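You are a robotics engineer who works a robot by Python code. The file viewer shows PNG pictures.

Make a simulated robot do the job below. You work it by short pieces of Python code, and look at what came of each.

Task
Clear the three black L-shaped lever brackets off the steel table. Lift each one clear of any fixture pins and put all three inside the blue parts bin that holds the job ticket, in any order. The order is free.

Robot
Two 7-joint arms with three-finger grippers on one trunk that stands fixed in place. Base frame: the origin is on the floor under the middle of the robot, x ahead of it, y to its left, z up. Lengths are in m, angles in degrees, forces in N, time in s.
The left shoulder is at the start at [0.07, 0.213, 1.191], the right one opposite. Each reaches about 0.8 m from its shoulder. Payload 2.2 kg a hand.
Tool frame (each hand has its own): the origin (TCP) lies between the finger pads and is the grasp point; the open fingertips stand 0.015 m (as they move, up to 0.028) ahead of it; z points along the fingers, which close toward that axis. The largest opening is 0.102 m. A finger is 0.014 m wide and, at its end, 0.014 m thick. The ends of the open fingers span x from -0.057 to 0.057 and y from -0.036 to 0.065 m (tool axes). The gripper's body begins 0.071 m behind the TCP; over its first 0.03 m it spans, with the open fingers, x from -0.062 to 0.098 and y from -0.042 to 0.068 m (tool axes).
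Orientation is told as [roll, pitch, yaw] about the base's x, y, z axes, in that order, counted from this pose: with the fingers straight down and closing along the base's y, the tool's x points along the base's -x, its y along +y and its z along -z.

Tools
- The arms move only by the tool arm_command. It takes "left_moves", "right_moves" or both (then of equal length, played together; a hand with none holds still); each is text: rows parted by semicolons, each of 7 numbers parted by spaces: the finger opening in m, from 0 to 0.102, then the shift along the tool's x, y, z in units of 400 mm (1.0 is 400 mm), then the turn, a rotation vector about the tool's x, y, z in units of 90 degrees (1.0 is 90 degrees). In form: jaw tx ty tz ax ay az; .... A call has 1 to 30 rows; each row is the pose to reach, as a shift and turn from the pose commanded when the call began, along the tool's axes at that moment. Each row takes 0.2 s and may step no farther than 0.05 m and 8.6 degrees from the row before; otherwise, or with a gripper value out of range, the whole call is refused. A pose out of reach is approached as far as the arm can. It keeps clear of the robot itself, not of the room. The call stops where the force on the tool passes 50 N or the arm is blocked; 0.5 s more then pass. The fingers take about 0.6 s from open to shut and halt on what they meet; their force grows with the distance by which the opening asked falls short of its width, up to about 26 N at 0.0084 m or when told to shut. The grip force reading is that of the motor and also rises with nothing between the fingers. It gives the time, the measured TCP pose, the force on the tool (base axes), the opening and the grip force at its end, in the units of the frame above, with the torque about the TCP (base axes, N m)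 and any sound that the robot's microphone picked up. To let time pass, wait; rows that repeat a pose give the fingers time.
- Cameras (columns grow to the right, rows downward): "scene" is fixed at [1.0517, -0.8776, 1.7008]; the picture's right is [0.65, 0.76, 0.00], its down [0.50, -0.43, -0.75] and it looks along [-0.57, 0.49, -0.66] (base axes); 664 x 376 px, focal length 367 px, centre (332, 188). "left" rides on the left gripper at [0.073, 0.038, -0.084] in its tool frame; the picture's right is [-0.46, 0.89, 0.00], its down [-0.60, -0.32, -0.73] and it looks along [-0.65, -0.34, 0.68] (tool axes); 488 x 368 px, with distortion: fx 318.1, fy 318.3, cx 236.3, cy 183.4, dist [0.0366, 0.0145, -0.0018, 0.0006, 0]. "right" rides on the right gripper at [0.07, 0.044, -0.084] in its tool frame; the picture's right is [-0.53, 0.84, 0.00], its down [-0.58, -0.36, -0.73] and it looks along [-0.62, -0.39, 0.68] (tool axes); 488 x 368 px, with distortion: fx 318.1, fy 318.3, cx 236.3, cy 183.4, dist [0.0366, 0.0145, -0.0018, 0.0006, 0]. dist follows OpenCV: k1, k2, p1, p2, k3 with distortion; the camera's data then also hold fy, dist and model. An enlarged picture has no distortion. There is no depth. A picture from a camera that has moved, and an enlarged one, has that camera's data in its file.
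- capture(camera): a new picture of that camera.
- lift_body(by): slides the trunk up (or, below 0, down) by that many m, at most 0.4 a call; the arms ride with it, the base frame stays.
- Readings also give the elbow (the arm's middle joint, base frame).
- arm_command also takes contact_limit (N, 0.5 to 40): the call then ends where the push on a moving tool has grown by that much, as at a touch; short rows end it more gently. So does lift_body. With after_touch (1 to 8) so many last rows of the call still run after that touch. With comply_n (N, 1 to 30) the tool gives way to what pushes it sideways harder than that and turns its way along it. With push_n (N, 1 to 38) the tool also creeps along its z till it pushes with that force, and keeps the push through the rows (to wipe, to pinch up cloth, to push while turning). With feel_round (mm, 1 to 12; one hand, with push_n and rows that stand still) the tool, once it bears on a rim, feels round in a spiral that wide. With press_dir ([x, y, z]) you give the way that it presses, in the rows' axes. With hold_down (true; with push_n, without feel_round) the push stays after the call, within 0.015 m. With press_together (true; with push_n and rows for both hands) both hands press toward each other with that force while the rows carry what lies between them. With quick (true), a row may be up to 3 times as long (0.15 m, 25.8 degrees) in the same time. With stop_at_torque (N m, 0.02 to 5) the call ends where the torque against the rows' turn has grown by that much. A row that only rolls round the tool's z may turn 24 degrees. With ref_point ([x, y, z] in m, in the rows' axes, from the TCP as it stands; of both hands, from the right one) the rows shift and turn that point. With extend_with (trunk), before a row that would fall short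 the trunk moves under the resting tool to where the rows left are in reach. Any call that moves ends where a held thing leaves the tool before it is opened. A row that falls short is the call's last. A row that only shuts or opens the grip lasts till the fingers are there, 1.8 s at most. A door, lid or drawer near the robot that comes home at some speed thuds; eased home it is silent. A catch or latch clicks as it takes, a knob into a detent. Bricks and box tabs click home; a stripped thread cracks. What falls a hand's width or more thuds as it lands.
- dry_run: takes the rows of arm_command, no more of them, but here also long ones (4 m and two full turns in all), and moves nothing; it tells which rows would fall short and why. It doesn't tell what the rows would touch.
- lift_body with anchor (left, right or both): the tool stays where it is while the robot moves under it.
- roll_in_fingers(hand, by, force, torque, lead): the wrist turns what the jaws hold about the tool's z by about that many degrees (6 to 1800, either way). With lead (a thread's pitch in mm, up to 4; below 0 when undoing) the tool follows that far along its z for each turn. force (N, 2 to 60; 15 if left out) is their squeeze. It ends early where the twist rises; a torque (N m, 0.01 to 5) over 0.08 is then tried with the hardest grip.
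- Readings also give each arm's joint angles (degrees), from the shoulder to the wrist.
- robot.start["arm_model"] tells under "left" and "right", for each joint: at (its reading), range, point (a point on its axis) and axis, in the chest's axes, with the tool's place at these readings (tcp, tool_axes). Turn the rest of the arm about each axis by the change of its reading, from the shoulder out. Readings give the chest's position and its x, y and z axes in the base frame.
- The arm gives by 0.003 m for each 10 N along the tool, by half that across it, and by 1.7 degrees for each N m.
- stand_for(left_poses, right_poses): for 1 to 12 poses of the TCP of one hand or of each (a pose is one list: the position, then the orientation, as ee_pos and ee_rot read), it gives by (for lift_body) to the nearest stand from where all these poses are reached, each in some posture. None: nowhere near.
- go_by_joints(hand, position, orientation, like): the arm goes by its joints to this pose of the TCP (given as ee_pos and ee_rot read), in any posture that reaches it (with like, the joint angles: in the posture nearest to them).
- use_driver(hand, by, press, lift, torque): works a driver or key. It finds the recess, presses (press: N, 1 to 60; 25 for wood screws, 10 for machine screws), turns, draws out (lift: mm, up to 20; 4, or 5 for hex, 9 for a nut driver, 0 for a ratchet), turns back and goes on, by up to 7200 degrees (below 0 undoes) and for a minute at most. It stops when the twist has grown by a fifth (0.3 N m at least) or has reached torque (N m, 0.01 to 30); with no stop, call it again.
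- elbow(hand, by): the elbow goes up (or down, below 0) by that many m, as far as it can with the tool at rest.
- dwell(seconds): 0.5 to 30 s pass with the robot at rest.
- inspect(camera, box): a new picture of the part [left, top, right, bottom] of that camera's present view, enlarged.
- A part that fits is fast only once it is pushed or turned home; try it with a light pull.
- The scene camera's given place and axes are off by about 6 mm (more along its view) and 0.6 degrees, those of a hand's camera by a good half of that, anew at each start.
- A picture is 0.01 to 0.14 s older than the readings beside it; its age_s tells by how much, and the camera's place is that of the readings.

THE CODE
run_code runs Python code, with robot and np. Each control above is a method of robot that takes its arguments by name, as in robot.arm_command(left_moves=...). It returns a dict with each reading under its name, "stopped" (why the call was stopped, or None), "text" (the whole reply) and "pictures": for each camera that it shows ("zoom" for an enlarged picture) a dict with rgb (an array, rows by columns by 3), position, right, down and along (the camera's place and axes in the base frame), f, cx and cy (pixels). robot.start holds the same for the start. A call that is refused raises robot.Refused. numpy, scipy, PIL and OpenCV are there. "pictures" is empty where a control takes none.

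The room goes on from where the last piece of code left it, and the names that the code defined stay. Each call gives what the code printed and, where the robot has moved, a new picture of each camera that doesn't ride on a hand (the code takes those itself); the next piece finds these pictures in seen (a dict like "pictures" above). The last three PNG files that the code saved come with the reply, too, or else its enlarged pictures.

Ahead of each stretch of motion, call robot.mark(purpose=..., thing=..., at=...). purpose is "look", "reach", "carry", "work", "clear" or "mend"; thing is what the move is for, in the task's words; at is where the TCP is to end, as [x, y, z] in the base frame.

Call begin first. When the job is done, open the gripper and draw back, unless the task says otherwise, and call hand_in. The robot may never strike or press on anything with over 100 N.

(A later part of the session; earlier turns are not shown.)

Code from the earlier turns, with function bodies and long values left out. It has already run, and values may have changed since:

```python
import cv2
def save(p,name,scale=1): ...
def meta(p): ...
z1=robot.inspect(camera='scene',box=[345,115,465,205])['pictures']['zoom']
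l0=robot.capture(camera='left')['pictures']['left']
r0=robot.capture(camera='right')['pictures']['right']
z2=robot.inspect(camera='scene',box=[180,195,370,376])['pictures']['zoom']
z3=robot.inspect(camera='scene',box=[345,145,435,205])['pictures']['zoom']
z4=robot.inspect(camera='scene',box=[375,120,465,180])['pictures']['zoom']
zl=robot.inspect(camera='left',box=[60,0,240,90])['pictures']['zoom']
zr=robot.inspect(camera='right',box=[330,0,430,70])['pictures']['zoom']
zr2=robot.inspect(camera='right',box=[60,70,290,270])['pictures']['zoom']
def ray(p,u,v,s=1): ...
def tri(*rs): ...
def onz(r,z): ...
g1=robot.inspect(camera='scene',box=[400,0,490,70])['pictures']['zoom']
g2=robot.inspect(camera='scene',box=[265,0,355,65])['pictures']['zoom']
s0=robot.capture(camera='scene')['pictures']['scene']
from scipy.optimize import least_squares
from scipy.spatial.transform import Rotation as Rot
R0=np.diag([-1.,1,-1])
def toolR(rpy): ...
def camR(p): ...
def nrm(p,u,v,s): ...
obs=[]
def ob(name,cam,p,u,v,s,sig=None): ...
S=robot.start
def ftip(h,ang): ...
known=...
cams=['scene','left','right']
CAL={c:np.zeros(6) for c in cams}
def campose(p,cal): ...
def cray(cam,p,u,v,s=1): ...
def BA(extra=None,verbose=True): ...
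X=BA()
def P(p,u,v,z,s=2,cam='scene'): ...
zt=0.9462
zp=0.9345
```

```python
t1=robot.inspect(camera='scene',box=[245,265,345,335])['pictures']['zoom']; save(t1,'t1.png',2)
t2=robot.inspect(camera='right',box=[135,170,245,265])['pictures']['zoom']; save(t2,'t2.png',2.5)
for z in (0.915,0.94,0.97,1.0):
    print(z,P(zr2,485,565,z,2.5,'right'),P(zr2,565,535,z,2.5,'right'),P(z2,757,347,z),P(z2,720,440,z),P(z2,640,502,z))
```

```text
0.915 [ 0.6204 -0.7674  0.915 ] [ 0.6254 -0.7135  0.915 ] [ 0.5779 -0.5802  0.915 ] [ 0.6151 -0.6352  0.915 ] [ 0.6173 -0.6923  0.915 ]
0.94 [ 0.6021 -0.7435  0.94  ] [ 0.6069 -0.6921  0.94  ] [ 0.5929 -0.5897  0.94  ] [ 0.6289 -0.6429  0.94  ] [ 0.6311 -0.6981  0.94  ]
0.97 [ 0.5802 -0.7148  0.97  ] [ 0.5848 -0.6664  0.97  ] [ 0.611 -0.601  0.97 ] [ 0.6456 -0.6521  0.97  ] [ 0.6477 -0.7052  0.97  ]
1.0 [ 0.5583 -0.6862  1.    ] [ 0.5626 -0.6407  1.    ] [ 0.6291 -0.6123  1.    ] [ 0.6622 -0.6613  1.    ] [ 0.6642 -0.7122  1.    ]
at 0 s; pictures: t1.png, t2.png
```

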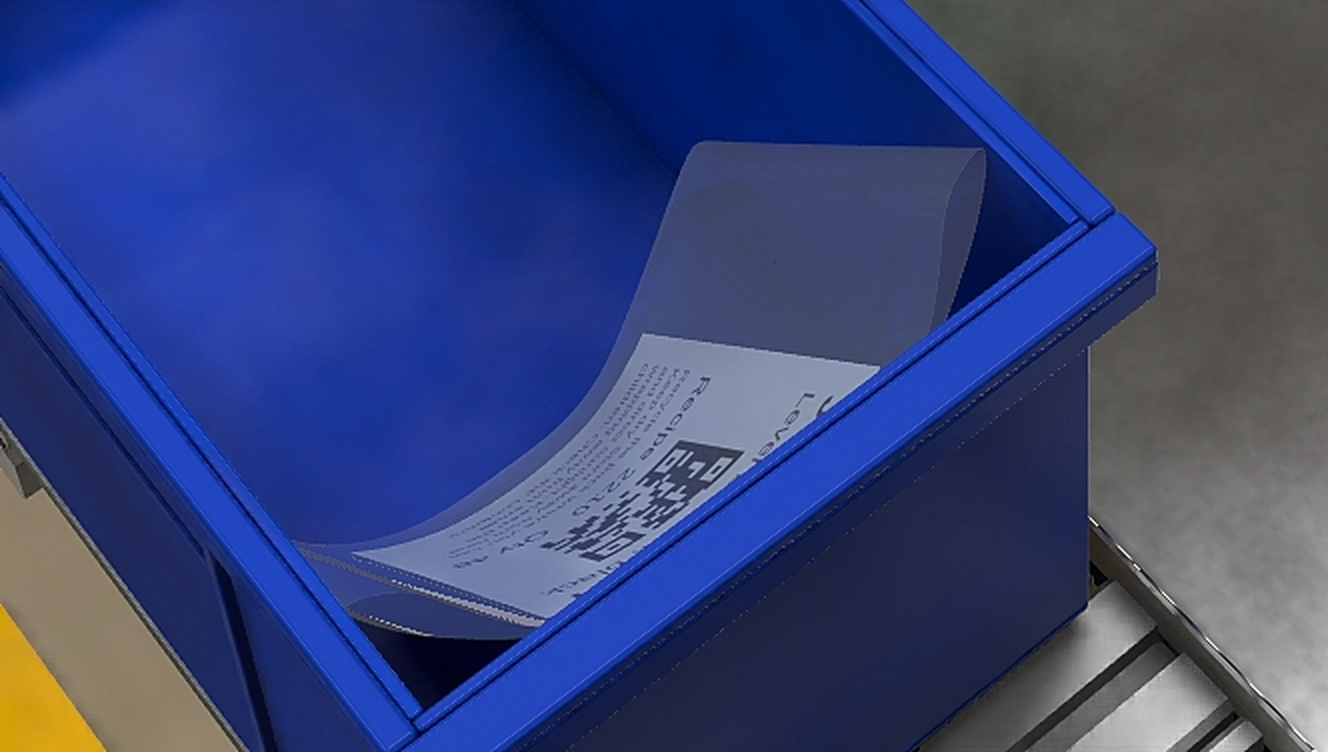

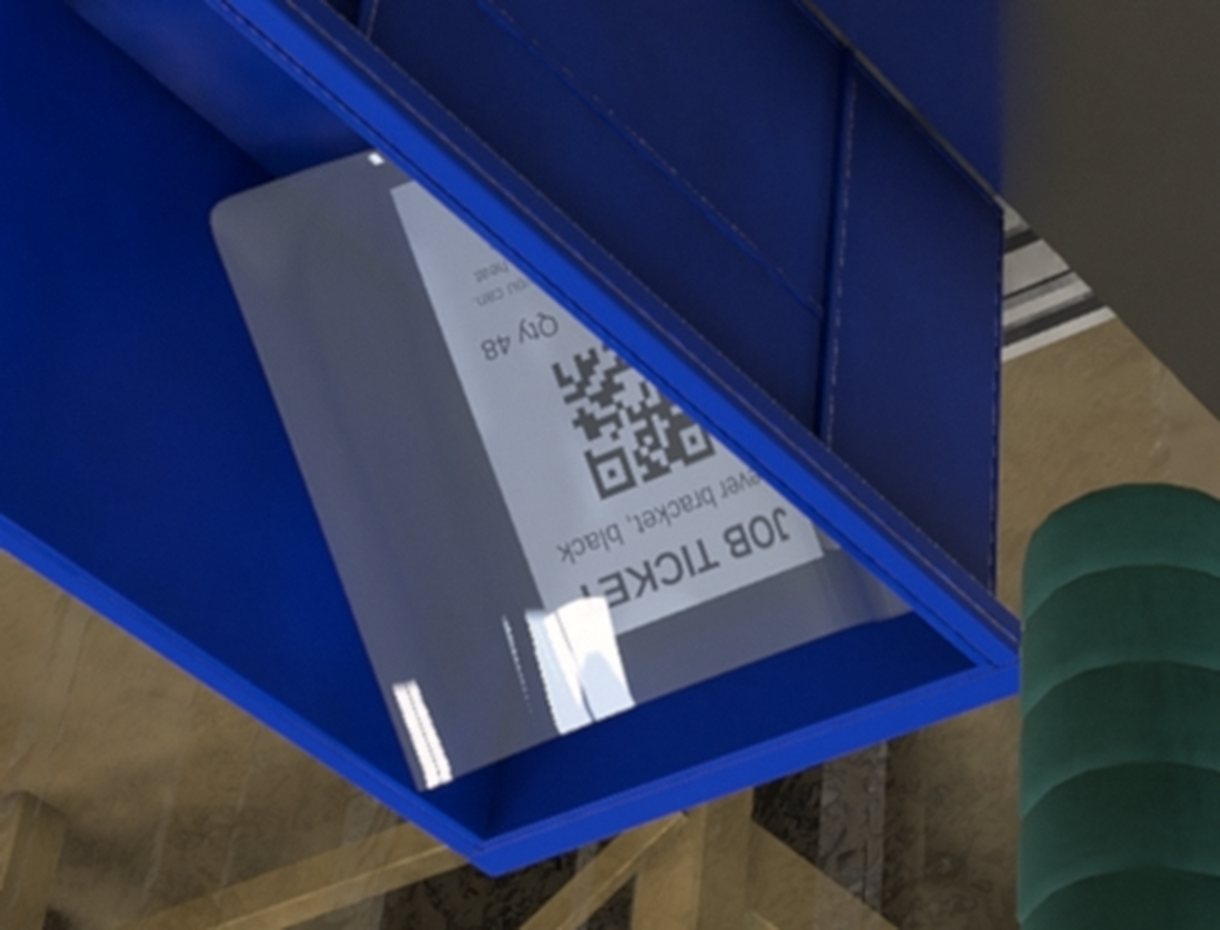

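```python
ST=dict(robot.start)
SH=np.array([0.07,-0.2133,1.191])
def leanR(yaw,lean=0,az=-47):
    # fingers point outward (toward azimuth az) by lean degrees
    a=np.radians(az); ax=np.array([np.sin(a),-np.cos(a),0])
    return Rot.from_rotvec(ax*np.radians(lean)).as_matrix()@toolR([0,0,yaw])
def rpy(R): return Rot.from_matrix(R@R0).as_euler('xyz',degrees=True)
def cur(): return np.array(ST['right_ee_pos']),toolR(ST['right_ee_rot'])
def rows(poses,base=None):
    p0,Rb=base or cur(); out=[]
    for j,p,R in poses:
        t=Rb.T@(np.array(p)-p0)/0.4; a=np.degrees(Rot.from_matrix(Rb.T@R).as_rotvec())/90
        out.append(' '.join(f'{v:.5f}' for v in [j,*t,*a]))
    return '; '.join(out)
print(leanR(0,10)[:,2])
GA=np.array([0.471,-0.159,0.964]);GB=GA+[0,0.0976,0];GC=GA+[0,0.195,0]
up=np.array([0,0,1.])
seq=[]
for G in (GA,GB,GC):
    seq+=[(0.045,G+0.06*up,leanR(0)),(0.045,G,leanR(0)),(0.045,G+0.05*up,leanR(0)),(0.045,[0.47,-0.40,1.10],leanR(-70,3)),(0.045,[0.485,-0.655,1.115],leanR(-135,12)),(0.045,[0.485,-0.655,0.945],leanR(-135,9)),(0.045,[0.485,-0.655,1.115],leanR(-135,12)),(0.045,[0.47,-0.40,1.10],leanR(-70,3))]
r=robot.dry_run(right_moves=rows(seq)); print(r['text'])
for ln in (0,4,6,8,10):
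    R=leanR(-135,ln);p=np.array([0.485,-0.655,0.945])
    print(ln,np.linalg.norm(p-0.2135*R[:,2]-SH),robot.stand_for(right_poses=[list(p)+list(rpy(R))])['text'])
```

```text
[ 0.1184 -0.127  -0.9848]
Traceback (most recent call last):
  File "code9", line 22, in <module>
    r=robot.dry_run(right_moves=rows(seq)); print(r['text'])
Refused: row 20 goes too far
at 0 s; pictures: scene
```

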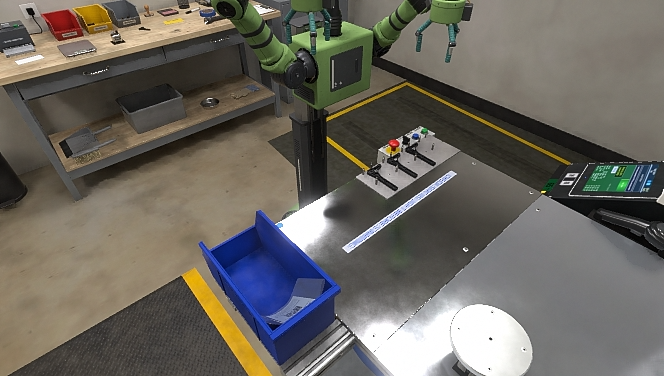

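```python
for i in range(3):
    r=robot.dry_run(right_moves=rows(seq[8*i:8*i+8])); print(r['text'])
for ln in (0,4,6,8,10):
    R=leanR(-135,ln);p=np.array([0.485,-0.655,0.945])
    print(ln,np.linalg.norm(p-0.2135*R[:,2]-SH),robot.stand_for(right_poses=[[float(v) for v in list(p)+list(rpy(R))]])['text'])
```

```text
right hand would fall short: row 6 (row 6: joint 1 at its end (1 is at the shoulder); short by 0.021 m and 1.0 degrees; another posture of the arm reaches the last pose; with extend_with the robot looks for a place from which the rows are in reach)
right hand would fall short: row 1, 2, 3, 4, 6 (row 1: joint 1, 2 at its end (1 is at the shoulder); short by 0.081 m and 0.0 degrees; another posture of the arm reaches the last pose; with extend_with the robot looks for a place from which the rows are in reach)
right hand would fall short: row 1, 2, 3, 4, 6 (row 1: joint 2 at its end (1 is at the shoulder); short by 0.21 m and 1.0 degrees; another posture of the arm reaches the last pose; with extend_with the robot looks for a place from which the rows are in reach)
0 0.6069432757680079 by: None
4 0.592101055137634 by: None
6 0.5847260304049918 by: None
8 0.5773955626081119 by: None
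10 0.570120472983906 by: None
at 0 s; pictures: scene
```

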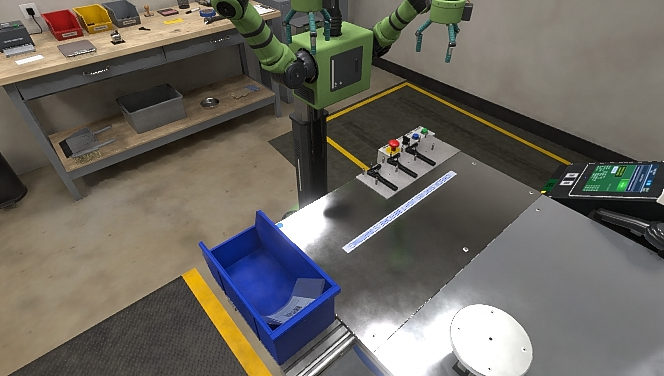

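```python
AM=robot.start['arm_model']
def fk(q,h='right',chest=None,full=False):
    m=AM[h]; chest=np.array([0,0,1.1907]) if chest is None else np.array(chest)
    R=np.eye(3);t=np.zeros(3);pts=[]
    for i in range(7):
        pt=np.array(m['point'][i]);ax=np.array(m['axis'][i]);ax=ax/np.linalg.norm(ax)
        pts.append(R@pt+t+chest)
        Ri=Rot.from_rotvec(ax*np.radians(q[i]-m['at'][i])).as_matrix()
        t=R@(pt-Ri@pt)+t;R=R@Ri
    p=R@np.array(m['tcp'])+t+chest; Rt=R@np.array(m['tool_axes']).T
    return (p,Rt,pts) if full else (p,Rt)
LO,HI=np.array(AM['right']['range']).T
def ik(p,R,q0,w=1e-5,chest=None):
    def f(q):
        a,B=fk(q,chest=chest); return np.r_[a-p,0.2*Rot.from_matrix(B@R.T).as_rotvec(),w*(q-q0)]
    s=least_squares(f,np.clip(q0,LO+1,HI-1),bounds=(LO,HI))
    return s.x,np.linalg.norm(s.fun[:6])
rng=np.random.default_rng(0)
def sols(p,R,n=25):
    out=[]
    for k in range(n):
        q,e=ik(np.array(p),R,rng.uniform(LO,HI),1e-6)
        if e<1e-3: out.append(q)
    return sorted(out,key=lambda q:-np.min(np.minimum(q-LO,HI-q)))
for n,p,R in [('A',GA,leanR(0)),('C',GC,leanR(0)),('A-120',GA,leanR(-120)),('C-120',GC,leanR(-120)),('bin',[0.485,-0.655,0.945],leanR(-135,10)),('over',[0.485,-0.655,1.115],leanR(-135,14))]:
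    print(n)
    for q in sols(p,R)[:7]: print('  ',q.round(0),'elbow',fk(q,full=True)[2][3].round(3))
for ln in (10,12,15,20,25):
    R=leanR(-135,ln);p=np.array([0.485,-0.655,0.945])
    print(ln,np.linalg.norm(p-0.2135*R[:,2]-SH),robot.stand_for(right_poses=[[float(v) for v in list(p)+list(rpy(R))]]))
```

```text
A
   [ 107.   38. -115.  103.  -80.   73. -119.] elbow [ 0.316 -0.379  1.253]
   [  82.   41.  -81.  103.  -95.   94. -118.] elbow [ 0.314 -0.39   1.159]
   [  77.   40.  -75.  103.  -98.   98. -119.] elbow [ 0.313 -0.387  1.141]
   [  70.   38.  -66.  103.   77. -104.   60.] elbow [ 0.311 -0.38   1.115]
   [  60.   33.  -52.  103.   69. -114.   57.] elbow [ 0.307 -0.361  1.073]
   [  59.   33.  -50.  103.   68. -115.   56.] elbow [ 0.307 -0.358  1.07 ]
   [  59.   33.  -50.  103.   68. -115.   56.] elbow [ 0.307 -0.358  1.07 ]
C
   [ 93.   8. -97.  83.  94. -84.  75.] elbow [ 0.372 -0.224  1.204]
   [  96.    7. -100.   83.   97.  -81.   75.] elbow [ 0.372 -0.223  1.216]
   [ 100.    6. -106.   83.  -78.   77. -106.] elbow [ 0.369 -0.218  1.237]
   [ 101.    6. -107.   83.  -77.   76. -106.] elbow [ 0.369 -0.217  1.239]
   [ 102.    6. -109.   83.  104.  -75.   74.] elbow [ 0.368 -0.215  1.245]
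   [ 88.   8. -90.  83.  88. -89.  75.] elbow [ 0.373 -0.226  1.181]
   [ 114.   -1. -125.   83.  122.  -61.   67.] elbow [ 0.352 -0.187  1.298]
A-120
   [  96.   41. -100.  103.  -87.   83.    2.] elbow [ 0.316 -0.389  1.212]
   [ 111.   36. -121.  103.  -77.   69.   -0.] elbow [ 0.315 -0.372  1.271]
   [  62.   35.  -54.  103. -110.  112.   -2.] elbow [ 0.308 -0.365  1.081]
   [-63. 147.  51. 103. -72.  63.  -2.] elbow [ 0.314 -0.359  1.294]
   [ 128.   22. -147.  103.  -56.   49.  -10.] elbow [ 0.31  -0.313  1.347]
   [ 126.   25. -144.  103.  121.  -52.  172.] elbow [ 0.311 -0.324  1.337]
   [ 128.   22. -147.  103.  -56.   49.  -10.] elbow [ 0.31  -0.313  1.347]
C-120
   [ 94.   7. -98.  83. -85.  83.  15.] elbow [ 0.372 -0.224  1.207]
   [ 95.   7. -99.  83. -84.  82.  15.] elbow [ 0.372 -0.223  1.212]
   [ 100.    6. -106.   83.  -78.   77.   14.] elbow [ 0.37  -0.218  1.236]
   [ 82.   7. -82.  83. -98.  96.  15.] elbow [ 0.371 -0.224  1.155]
   [  81.    7.  -80.   83. -100.   98.   14.] elbow [ 0.37  -0.223  1.146]
   [  80.    7.  -79.   83. -101.   98.   14.] elbow [ 0.369 -0.222  1.144]
   [  88.    8.  -90.   83.   88.  -89. -165.] elbow [ 0.373 -0.226  1.181]
bin
   [  90.   63. -103.   35.  -83.   73.  -73.] elbow [ 0.231 -0.47   1.185]
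   [ 81.  30.  82.  35. -72. -81.  70.] elbow [ 0.315 -0.388  1.158]
   [  84.   30.   87.   35.  102.   80. -110.] elbow [ 0.316 -0.388  1.164]
   [  80.   30.   78.   35.  112.   83. -109.] elbow [ 0.314 -0.389  1.153]
   [  70.   61.  -53.   35. -114.   84.  -75.] elbow [ 0.231 -0.467  1.151]
   [ 67.  60. -45.  35.  60. -85. 105.] elbow [ 0.233 -0.465  1.145]
   [  96.   62. -118.   35.  107.  -70.  106.] elbow [ 0.233 -0.468  1.195]
over
   [ 109.   28.   89.   36. -102.  -85.   70.] elbow [ 0.309 -0.381  1.272]
   [ 118.   61. -112.   36.  -90.   89.  -73.] elbow [ 0.223 -0.465  1.26 ]
   [105.  28.  79.  36. -90. -89.  70.] elbow [ 0.312 -0.382  1.26 ]
   [103.  29.  75.  36. -85. -91.  70.] elbow [ 0.313 -0.383  1.254]
   [-47. 128.  16.  36. 131. -77. 102.] elbow [ 0.228 -0.448  1.299]
   [101.  62. -69.  36.  63. -98. 105.] elbow [ 0.233 -0.466  1.232]
   [ 100.   61.  -67.   36. -118.   98.  -76.] elbow [ 0.234 -0.465  1.23 ]
10 0.570120472983906 {'stopped': None, 'text': 'by: None', 'by': None, 'pictures': {}}
12 0.5629119431282399 {'stopped': None, 'text': 'by: None', 'by': None, 'pictures': {}}
15 0.5522492942234225 {'stopped': None, 'text': 'by: 0.0', 'by': 0.0, 'pictures': {}}
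20 0.5349795922048972 {'stopped': None, 'text': 'by: 0.0', 'by': 0.0, 'pictures': {}}
25 0.5185093004314003 {'stopped': None, 'text': 'by: 0.0', 'by': 0.0, 'pictures': {}}
at 0 s; pictures: scene
```

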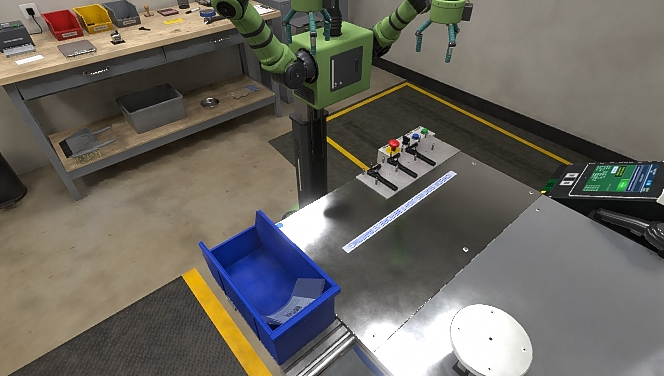

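```python
q0=np.array(ST['right_joint angles'])
for hz in (1.04,1.07):
  H=np.array([0.471,-0.159,hz])
  for q3 in (-60,-75,-90,-105,-120,-135):
    def f(q):
        a,B=fk(q); return np.r_[a-H,0.2*Rot.from_matrix(B@leanR(0).T).as_rotvec(),1e-3*(q[2]-q3)]
    q=least_squares(f,[100,40,q3,103,-85,90,-119]).x
    path=[fk(q0+(q-q0)*s) for s in np.linspace(0,1,21)]
    pp=np.array([a for a,b in path]); d=(H-pp[0])/np.linalg.norm(H-pp[0])
    dev=np.linalg.norm((pp-pp[0])-np.outer((pp-pp[0])@d,d),axis=1)
    tilt=[np.degrees(np.arccos(-b[2,2])) for a,b in path]
    print(hz,q.round(0),'dev',dev.max().round(3),'minz',pp[:,2].min().round(3),'tilt',round(max(tilt)),pp[[5,10,15]].round(2).tolist())
```

```text
code12:12: RuntimeWarning: invalid value encountered in arccos
  tilt=[np.degrees(np.arccos(-b[2,2])) for a,b in path]
1.04 [  77.   36.  -60.  102.  -97.  114. -118.] dev 0.234 minz 1.035 tilt 23 [[0.29, -0.44, 1.28], [0.34, -0.44, 1.13], [0.42, -0.33, 1.05]]
1.04 [  88.   40.  -75.  102.  -89.  104. -118.] dev 0.227 minz 1.039 tilt 26 [[0.29, -0.44, 1.28], [0.34, -0.43, 1.13], [0.43, -0.31, 1.05]]
1.04 [  99.   41.  -90.  102.  -82.   94. -118.] dev 0.22 minz 1.04 tilt 30 [[0.29, -0.44, 1.28], [0.35, -0.42, 1.13], [0.43, -0.29, 1.06]]
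1.04 [ 110.   40. -105.  102.  -75.   85. -120.] dev 0.213 minz 1.04 tilt 35 [[0.29, -0.44, 1.27], [0.37, -0.41, 1.13], [0.44, -0.26, 1.06]]
1.04 [ 121.   36. -120.  102.  -67.   76. -124.] dev 0.203 minz 1.04 tilt 41 [[0.3, -0.44, 1.27], [0.38, -0.39, 1.13], [0.45, -0.22, 1.07]]
1.04 [ 131.   30. -135.  102.  -57.   65. -129.] dev 0.192 minz 1.039 tilt 49 [[0.3, -0.43, 1.26], [0.4, -0.35, 1.13], [0.45, -0.17, 1.07]]
1.07 [  81.   36.  -60.  101.  -93.  116. -118.] dev 0.232 minz 1.061 tilt 25 [[0.28, -0.44, 1.28], [0.34, -0.44, 1.14], [0.42, -0.32, 1.07]]
1.07 [  92.   39.  -75.  101.  -85.  106. -118.] dev 0.225 minz 1.067 tilt 28 [[0.28, -0.44, 1.28], [0.34, -0.43, 1.15], [0.43, -0.31, 1.07]]
1.07 [ 103.   40.  -90.  101.  -79.   96. -119.] dev 0.218 minz 1.07 tilt 32 [[0.29, -0.44, 1.28], [0.35, -0.42, 1.14], [0.43, -0.29, 1.08]]
1.07 [ 114.   39. -105.  101.  -72.   87. -121.] dev 0.211 minz 1.07 tilt 37 [[0.29, -0.44, 1.28], [0.37, -0.41, 1.14], [0.44, -0.26, 1.09]]
1.07 [ 125.   36. -120.  101.  -64.   78. -125.] dev 0.201 minz 1.07 tilt 43 [[0.29, -0.44, 1.27], [0.38, -0.38, 1.14], [0.45, -0.22, 1.09]]
1.07 [ 135.   29. -135.  101.  -53.   69. -132.] dev 0.19 minz 1.068 tilt 51 [[0.3, -0.43, 1.27], [0.4, -0.35, 1.14], [0.45, -0.17, 1.1]]
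at 0 s; pictures: none, as the robot has not moved
```

```python
def upd(r):
    ST.update({k:v for k,v in r.items() if k!='pictures'})
    print({k:r.get(k) for k in ['stopped','clock','right_ee_pos','right_ee_rot','right_contact_force','right_moment','right_grip_width','right_grasp_force','right_joint angles','right_elbow','chest position']})
    ex=[l for l in r['text'].split('\n') if not l.startswith(('left_','right_','chest','clock','trunk'))]
    if ex: print('TEXT',ex)
    return r
robot.mark(purpose='reach',thing='black L-shaped lever bracket (first)',at=[0.471,-0.159,0.964])
r=upd(robot.go_by_joints(hand='right',position=[0.471,-0.159,1.05],orientation=[0,0,0],like=[127,33,-127,102,-62,72,-127]))
hA=robot.capture(camera='right')['pictures']['right']; save(hA,'hA.png',2.5)
```

```text
{'stopped': None, 'clock': 6.0, 'right_ee_pos': [0.4709, -0.1591, 1.0495], 'right_ee_rot': [0.1, 0.0, 0.1], 'right_contact_force': [0.4, 0.1, 0.6], 'right_moment': [-0.02, 0.0, -0.04], 'right_grip_width': 0.0994, 'right_grasp_force': 0.0, 'right_joint angles': [126.2, 34.1, -125.5, 101.9, -62.8, 72.7, -125.9], 'right_elbow': [0.2908, -0.3632, 1.3338], 'chest position': [-0.0009, 0.0005, 1.1908]}
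at 6 s; pictures: scene, hA.png
```

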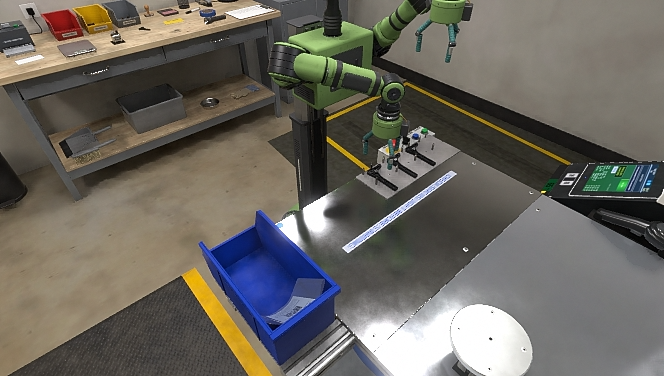

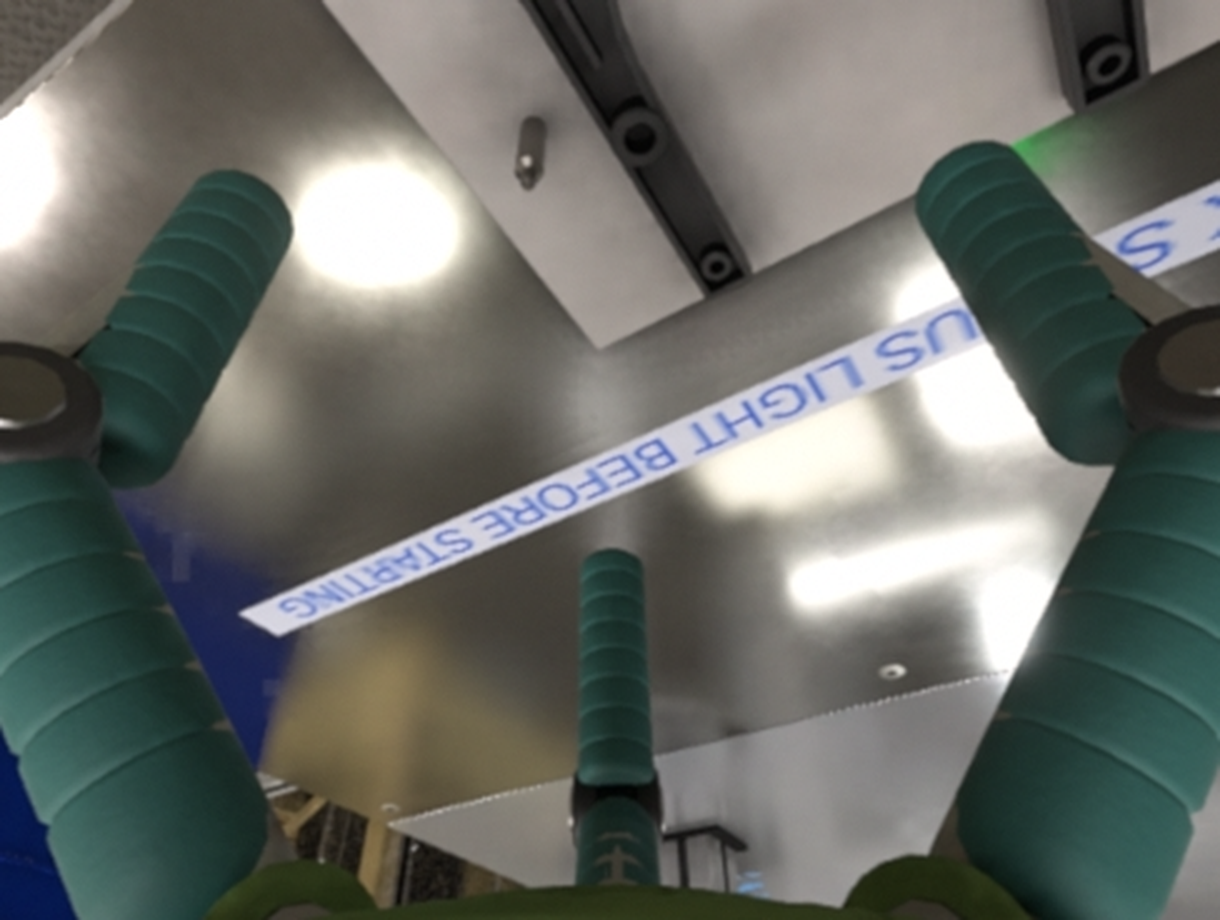

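```python
a1=robot.inspect(camera='right',box=[165,0,345,150])['pictures']['zoom']; save(a1,'a1.png',2.5)
a2=robot.inspect(camera='scene',box=[335,95,445,195])['pictures']['zoom']; save(a2,'a2.png',2)
a3=robot.inspect(camera='scene',box=[340,110,435,172])['pictures']['zoom']; save(a3,'a3.png',2)
def proj(cam,p,Xw,s=1):
    o,R=campose(p,CAL[cam]); c=R.T@(np.array(Xw)-o)
    if 'dist' in p:
        K=np.array([[p['f'],0,p['cx']],[0,p['fy'],p['cy']],[0,0,1]])
        uv=cv2.projectPoints(c[None],np.zeros(3),np.zeros(3),K,np.array(p['dist']))[0][0,0]
    else: uv=np.array([p['cx'],p['cy']])+p['f']*c[:2]/c[2]
    return (uv+0.5)*s-0.5
for n in ['A mid','A end','A pin','plate corner']: print(n,proj('right',a1,X[n],2.5))
S=ST
for a in (210,330,90): print(a,proj('scene',a3,ftip('right',a),2))
```

```text
A mid [605.2665 347.9723]
A end [802.2048 666.4981]
A pin [321.8278 464.0391]
plate corner [507.9816 872.6257]
210 [398.962 532.941]
330 [684.8587 711.0069]
90 [765.0485 489.9408]
at 6 s; pictures: a1.png, a2.png, a3.png
```

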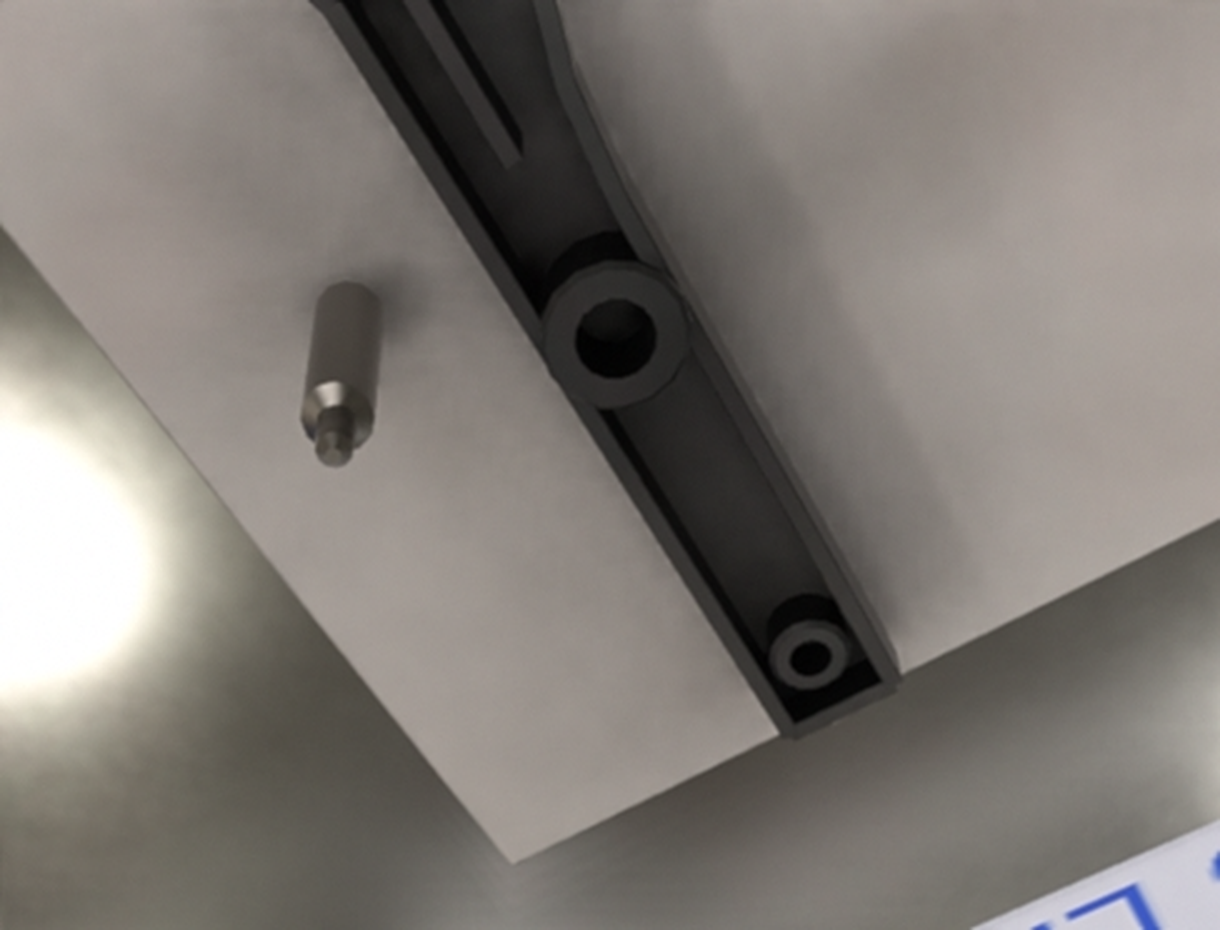

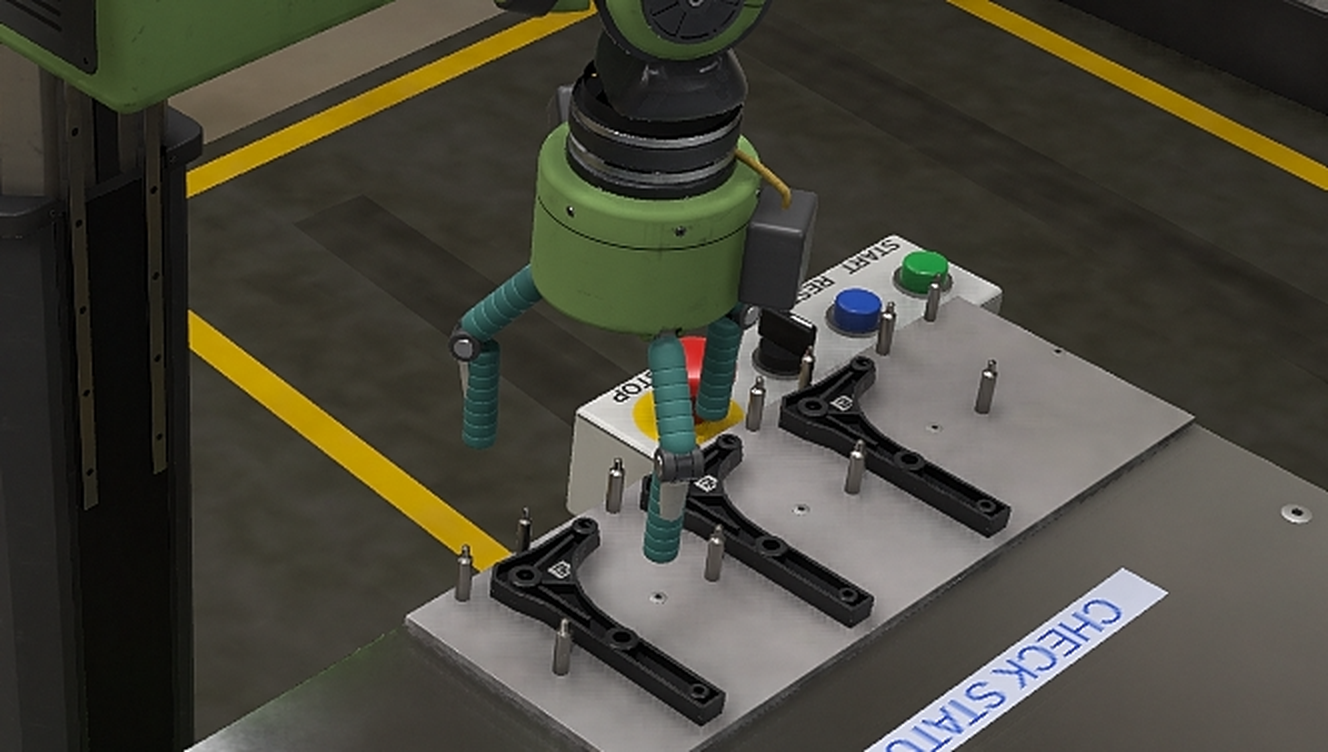

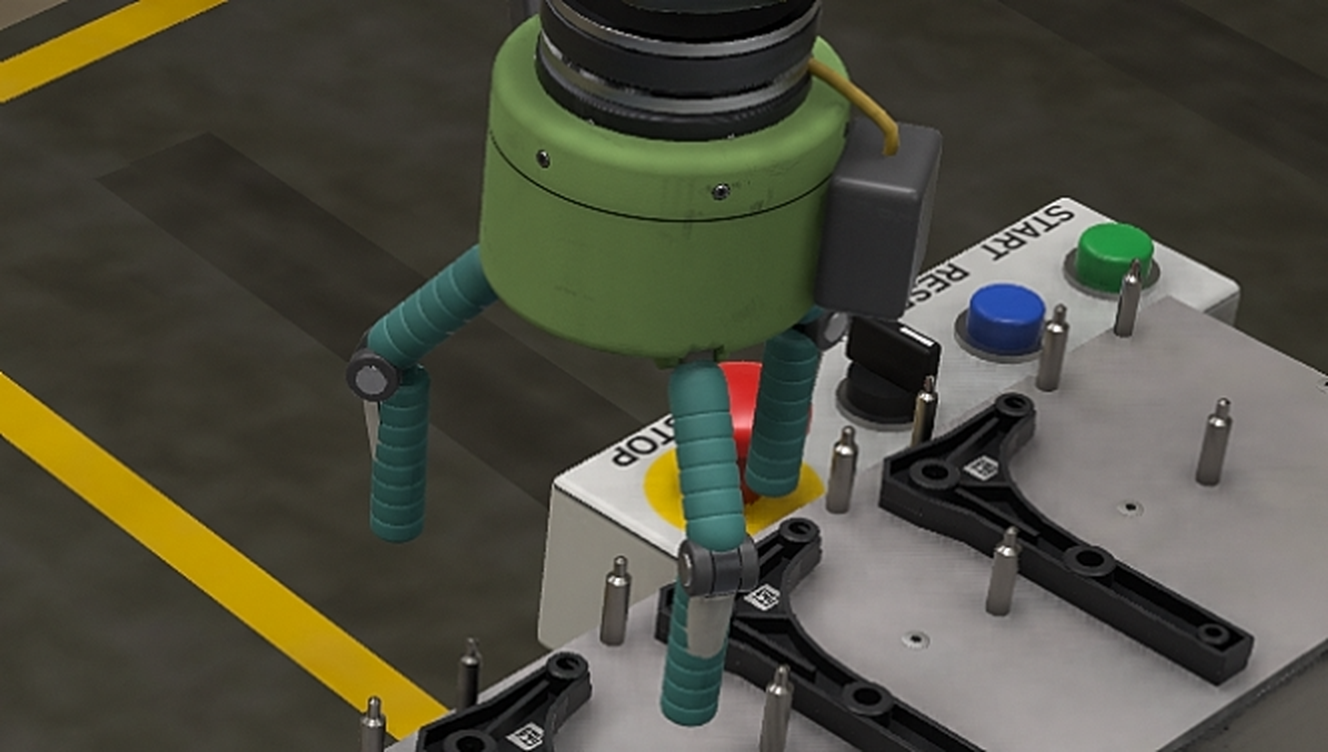

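```python
ob('A mid','right',a1,615,338,2.5,0.0015);ob('A end','right',a1,810,656,2.5,0.0015);ob('A pin','right',a1,333,454,2.5,0.0015);ob('plate corner','right',a1,513,864,2.5,0.0015)
ob('B end','right',hA,1107,65,2.5);ob('T tape c1','right',hA,238,613,2.5);ob('T tape c2','right',hA,277,637,2.5);ob('rivet2','right',hA,892,671,2.5);ob('rivet','right',hA,390,807,2.5)
for n,a,uv in (('Rg1',210,(397,527)),('Rg2',330,(689,707)),('Rg3',90,(772,482))):
    known[n]=ftip('right',a); ob(n,'scene',a3,*uv,2)
X=BA()
zt=X['A end'][2]; zp=X['plate corner'][2]
for n,(u,v,z) in {'side- a':(325,15,zt),'side- b':(535,335,zt),'tip-':(788,740,zt),'tip+':(897,686,zt),'side+ a':(700,345,zt),'side+ b':(620,185,zt),'side+ c':(573,75,zt),'side+ d':(555,0,zt),'pin base':(349,314,zp)}.items():
    print(n,P(a1,u,v,z,2.5,'right'))
for n,(p,u,v,z) in {'B end':(z3,969,362,zt),'B mid':(z3,842,281,zt+.0014),'C end':(z4,823,528,zt),'C mid':(z4,694,452,zt+.0014),'pinA':(z3,491,490,zp),'pinB':(z3,743,335,zp),'pinC':(z3,978,190,zp)}.items(): print(n,P(p,u,v,z))
for i in range(3):
    r=robot.dry_run(right_moves=rows(seq[8*i:8*i+8])); print(r['text'])
```

```text
scene [ 1.1727 -1.594  -3.8885] [0.1475 0.1765 0.2753]
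left [2.311  0.334  2.9605] [-0.0707  0.2463  0.1101]
right [-2.2662  0.311  -3.4495] [ 0.1024 -0.1001 -0.0639]
A end [ 0.5236 -0.1538  0.9442] [1.2 1.3 1.4] [0.1, 0.3, 0.1, 0.2]
A mid [ 0.4796 -0.1538  0.9457] [1.2 1.3 1.4] [0.4, 0.6, 0.2, 0.2]
A pin [ 0.4683 -0.1785  0.9616] [1.2 1.3 1.4] [0.0, 0.2, 0.1, 0.1]
B end [ 0.5236 -0.0562  0.9441] [1.2 1.4 1.5] [0.2, 0.2, 0.4]
Lf1 [ 0.4263 -0.0031  1.3088] [0.8 0.9 0.7] [0.7]
Lf2 [ 0.526  -0.0026  1.3084] [0.8 0.9 0.7] [0.6]
Rf1 [ 0.245  -0.3197  1.358 ] [0.9 0.8 0.7] [0.6]
Rf2 [ 0.344  -0.3191  1.3571] [0.9 0.8 0.7] [0.4]
Rf3 [ 0.2951 -0.2333  1.3581] [0.9 0.8 0.7] [0.5]
Rg1 [ 0.4212 -0.1878  1.0338] [0.8 0.8 0.8] [0.5]
Rg2 [ 0.5204 -0.1872  1.0335] [0.8 0.8 0.8] [0.3]
Rg3 [ 0.4713 -0.1015  1.0341] [0.8 0.8 0.8] [0.8]
T blue dot [ 0.4076 -0.5152  0.9283] [1.8 1.5 1.6] [0.0, 0.0]
T tape c1 [ 0.5879 -0.4371  0.9283] [1.6 1.5 1.6] [0.2, 0.2, 0.3]
T tape c2 [ 0.6114 -0.4369  0.9284] [1.6 1.5 1.6] [0.5, 0.6, 0.4, 0.7]
T tape c3 [0.583  0.0692 0.9283] [1.4 2.  1.6] [0.2, 0.3]
T tape c4 [0.6077 0.0693 0.9283] [1.4 2.  1.6] [0.0, 0.1]
disc [ 0.9968 -0.4245  1.0205] [2.4 2.4 2.7] [0.1, 0.2, 0.3]
plate corner [ 0.5392 -0.2023  0.9326] [1.2 1.2 1.4] [0.3, 0.7, 0.3, 0.3]
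rivet [ 0.8168 -0.5511  0.9284] [1.8 1.6 2.1] [0.1, 0.3, 0.1, 0.3]
rivet2 [ 0.8102 -0.1879  0.9289] [2.5 1.8 2.3] [0.2, 0.3, 0.2]
rivet3 [0.8284 0.1036 0.9718] [3.  2.7 3.4] [1.0, 0.6]
cost 10.040270214163609
side- a [ 0.4413 -0.1612  0.9442]
side- b [ 0.4758 -0.1606  0.9442]
tip- [ 0.5325 -0.1608  0.9442]
tip+ [ 0.5324 -0.1471  0.9442]
side+ a [ 0.4853 -0.1473  0.9442]
side+ b [ 0.4678 -0.1464  0.9442]
side+ c [ 0.4572 -0.1452  0.9442]
side+ d [ 0.451  -0.1434  0.9442]
pin base [ 0.4683 -0.1784  0.9326]
B end [ 0.5235 -0.056   0.9442]
B mid [ 0.4798 -0.056   0.9456]
C end [0.5238 0.0415 0.9442]
C mid [0.4795 0.0413 0.9456]
pinA [ 0.4677 -0.1775  0.9326]
pinB [ 0.4679 -0.0801  0.9326]
pinC [0.468  0.0184 0.9326]
every row is in reach
every row is in reach
every row is in reach
at 6 s; pictures: scene
```

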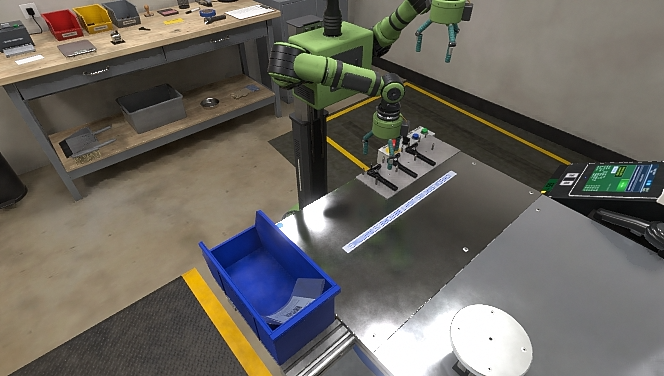

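```python
def ease(n):
    t=np.arange(1,n+1)/n; return 0.5-0.5*np.cos(np.pi*t)
def line(p1,R1,jaw,n):
    p0,Ra=cur(); rv=Rot.from_matrix(Ra.T@R1).as_rotvec()
    return [(jaw,p0+(np.array(p1)-p0)*s,Ra@Rot.from_rotvec(rv*s).as_matrix()) for s in ease(n)]
def go(poses,**k): return upd(robot.arm_command(right_moves=rows(poses),**k))
GA=np.array([0.470,-0.1584,0.9628]);GB=GA+[0,0.0976,0];GC=GA+[0,0.1951,0]
robot.mark(purpose='reach',thing='black L-shaped lever bracket (first)',at=GA.tolist())
r=go(line(GA,leanR(0),0.044,8))
b1=robot.capture(camera='right')['pictures']['right']; save(b1,'b1.png',2.5)
b2=robot.inspect(camera='scene',box=[345,140,425,202])['pictures']['zoom']; save(b2,'b2.png',2)
```

```text
{'stopped': None, 'clock': 7.9, 'right_ee_pos': [0.4704, -0.158, 0.9635], 'right_ee_rot': [0.1, -0.2, 0.1], 'right_contact_force': [-0.7, 0.0, -0.7], 'right_moment': [-0.02, 0.0, 0.02], 'right_grip_width': 0.0415, 'right_grasp_force': 0.0, 'right_joint angles': [115.0, 34.4, -126.5, 103.9, -73.9, 65.0, -120.7], 'right_elbow': [0.313, -0.3667, 1.2849], 'chest position': [-0.0005, -0.0007, 1.1921]}
TEXT ["right joints allow a turn about the tool's z of: [300.0, -50.0]"]
at 8 s; pictures: scene, b1.png, b2.png
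```

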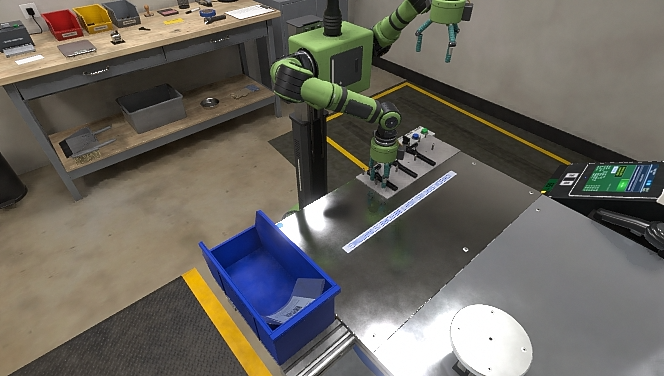

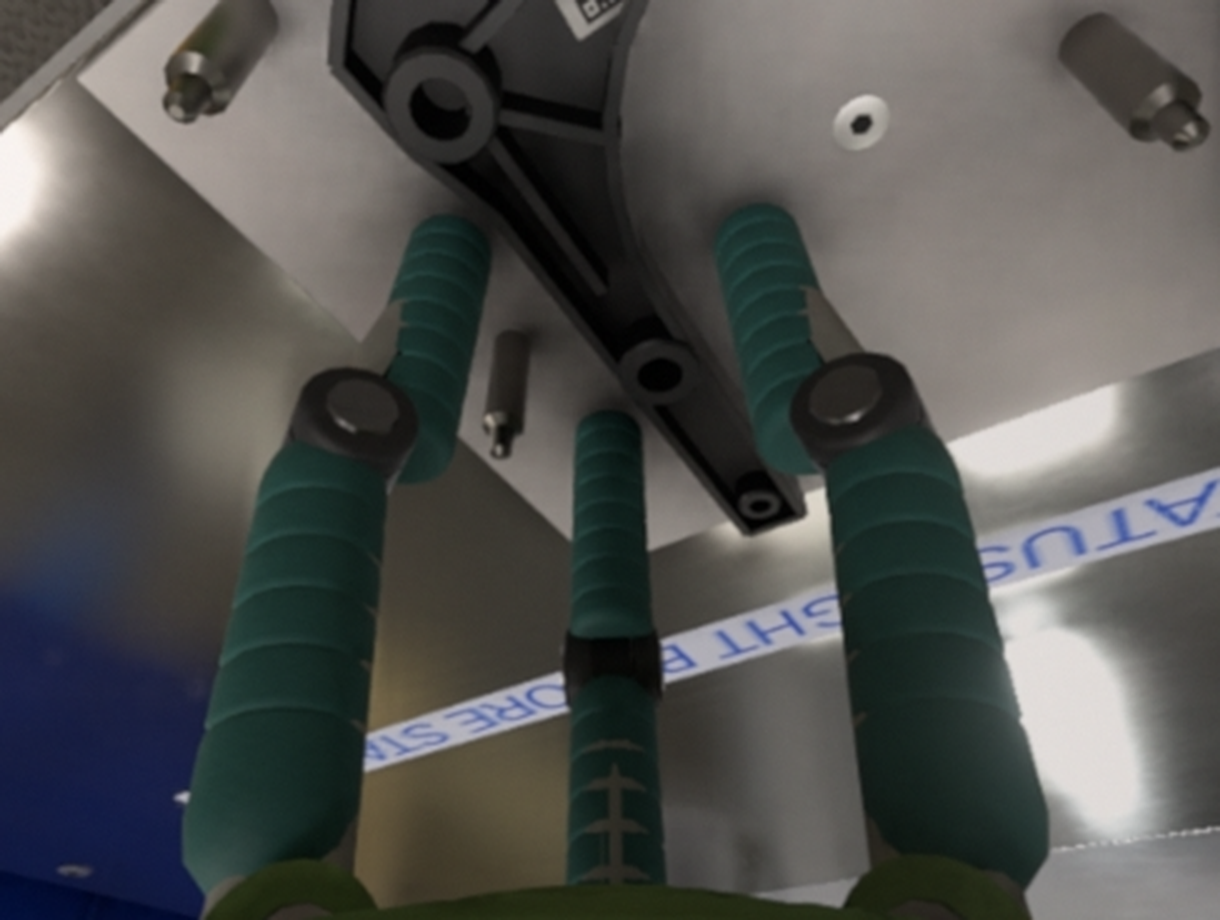

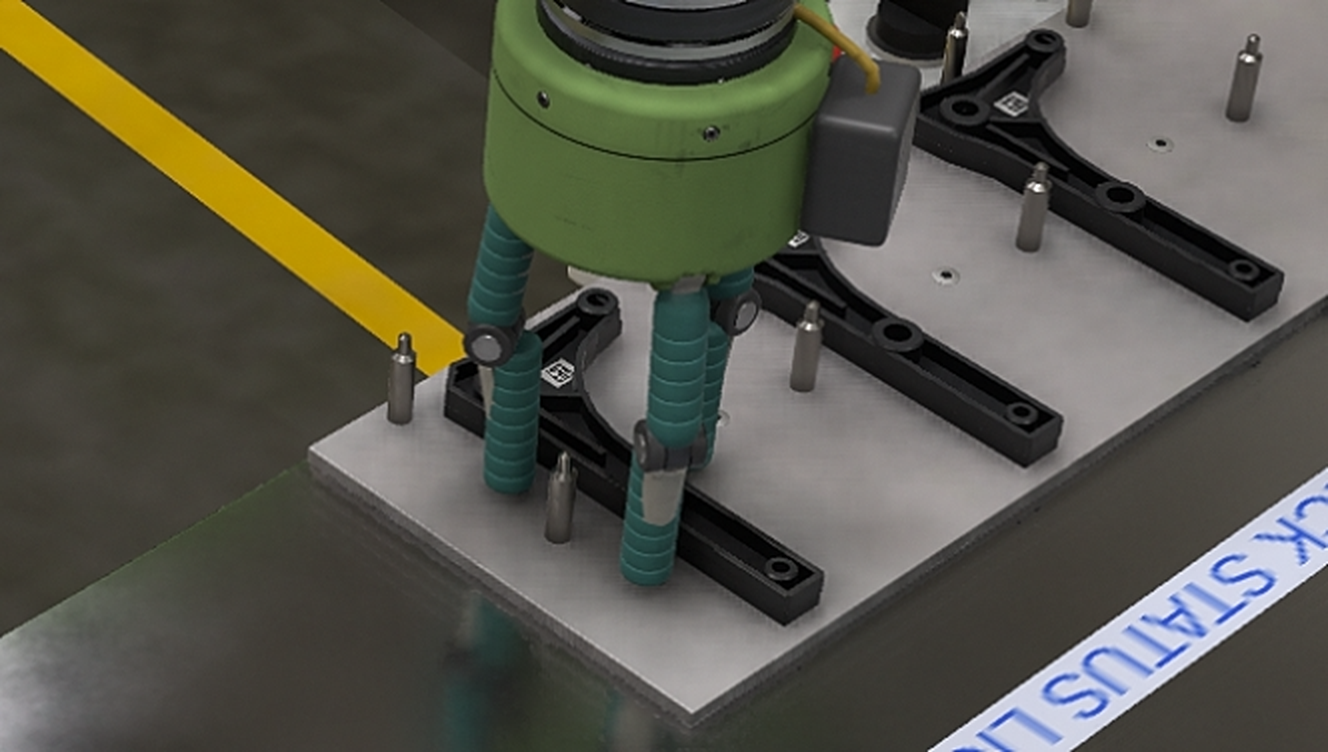

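```python
ob('A mid','right',b1,659,372,2.5);ob('A end','right',b1,758,505,2.5);ob('A pin','right',b1,499,452,2.5)
ob('A corner','right',b1,440,108,2.5);ob('A corner','scene',z3,432,331,2)
ob('screw','right',b1,861,122,2.5);ob('screw','scene',z3,654,368,2)
ob('plate c2','right',b1,77,76,2.5);ob('plate c2','scene',z3,234,403,2)
X=BA(verbose=False)
for n in ['A mid','A end','A corner','A pin','screw','plate c2','plate corner','B end']: print(n,X[n])
print(CAL)
p,R=cur(); rr=ST['right_grip_width']/2+0.007
for a,uv in ((-30,(508,478)),(210,(646,569))):
    for dz in (0.026,0.028):
        print(a,dz,proj('scene',b2,p+R@[rr*np.cos(np.radians(a)),rr*np.sin(np.radians(a)),dz],2),uv)
```

```text
A mid [ 0.4793 -0.1533  0.9448]
A end [ 0.5234 -0.1534  0.9436]
A corner [ 0.4231 -0.1547  0.9461]
A pin [ 0.468  -0.1781  0.9606]
screw [ 0.462  -0.1085  0.9326]
plate c2 [ 0.3968 -0.2017  0.931 ]
plate corner [ 0.5389 -0.2021  0.9321]
B end [ 0.5235 -0.0557  0.9437]
{'scene': array([-0.0004, -0.0016, -0.0041,  0.0025,  0.0043,  0.0057]), 'left': array([ 0.0028, -0.    ,  0.0026, -0.0014,  0.0035,  0.0033]), 'right': array([-0.002 ,  0.0003, -0.0045,  0.0027, -0.0033, -0.0001])}
-30 0.026 [516.1592 473.4184] (508, 478)
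-30 0.028 [515.6552 479.121 ] (508, 478)
210 0.026 [648.0856 560.3873] (646, 569)
210 0.028 [647.4221 566.1252] (646, 569)
at 8 s; pictures: none, as the robot has not moved
```

```python
r=upd(robot.arm_command(right_moves='0 0 0 0 0 0 0'))
c1=robot.capture(camera='right')['pictures']['right']; save(c1,'c1.png',2.5)
c2=robot.inspect(camera='scene',box=[345,140,425,202])['pictures']['zoom']; save(c2,'c2.png',2)
```

```text
{'stopped': None, 'clock': 8.7, 'right_ee_pos': [0.4703, -0.1579, 0.9632], 'right_ee_rot': [0.1, -0.2, 0.1], 'right_contact_force': [1.1, 0.9, 0.5], 'right_moment': [0.04, 0.01, -0.01], 'right_grip_width': 0.0196, 'right_grasp_force': 26.3, 'right_joint angles': [115.0, 34.4, -126.5, 104.0, -73.9, 65.0, -120.7], 'right_elbow': [0.313, -0.3667, 1.2849], 'chest position': [-0.0005, -0.0008, 1.1921]}
TEXT ["right joints allow a turn about the tool's z of: [300.0, -50.0]"]
at 9 s; pictures: scene, c1.png, c2.png
```

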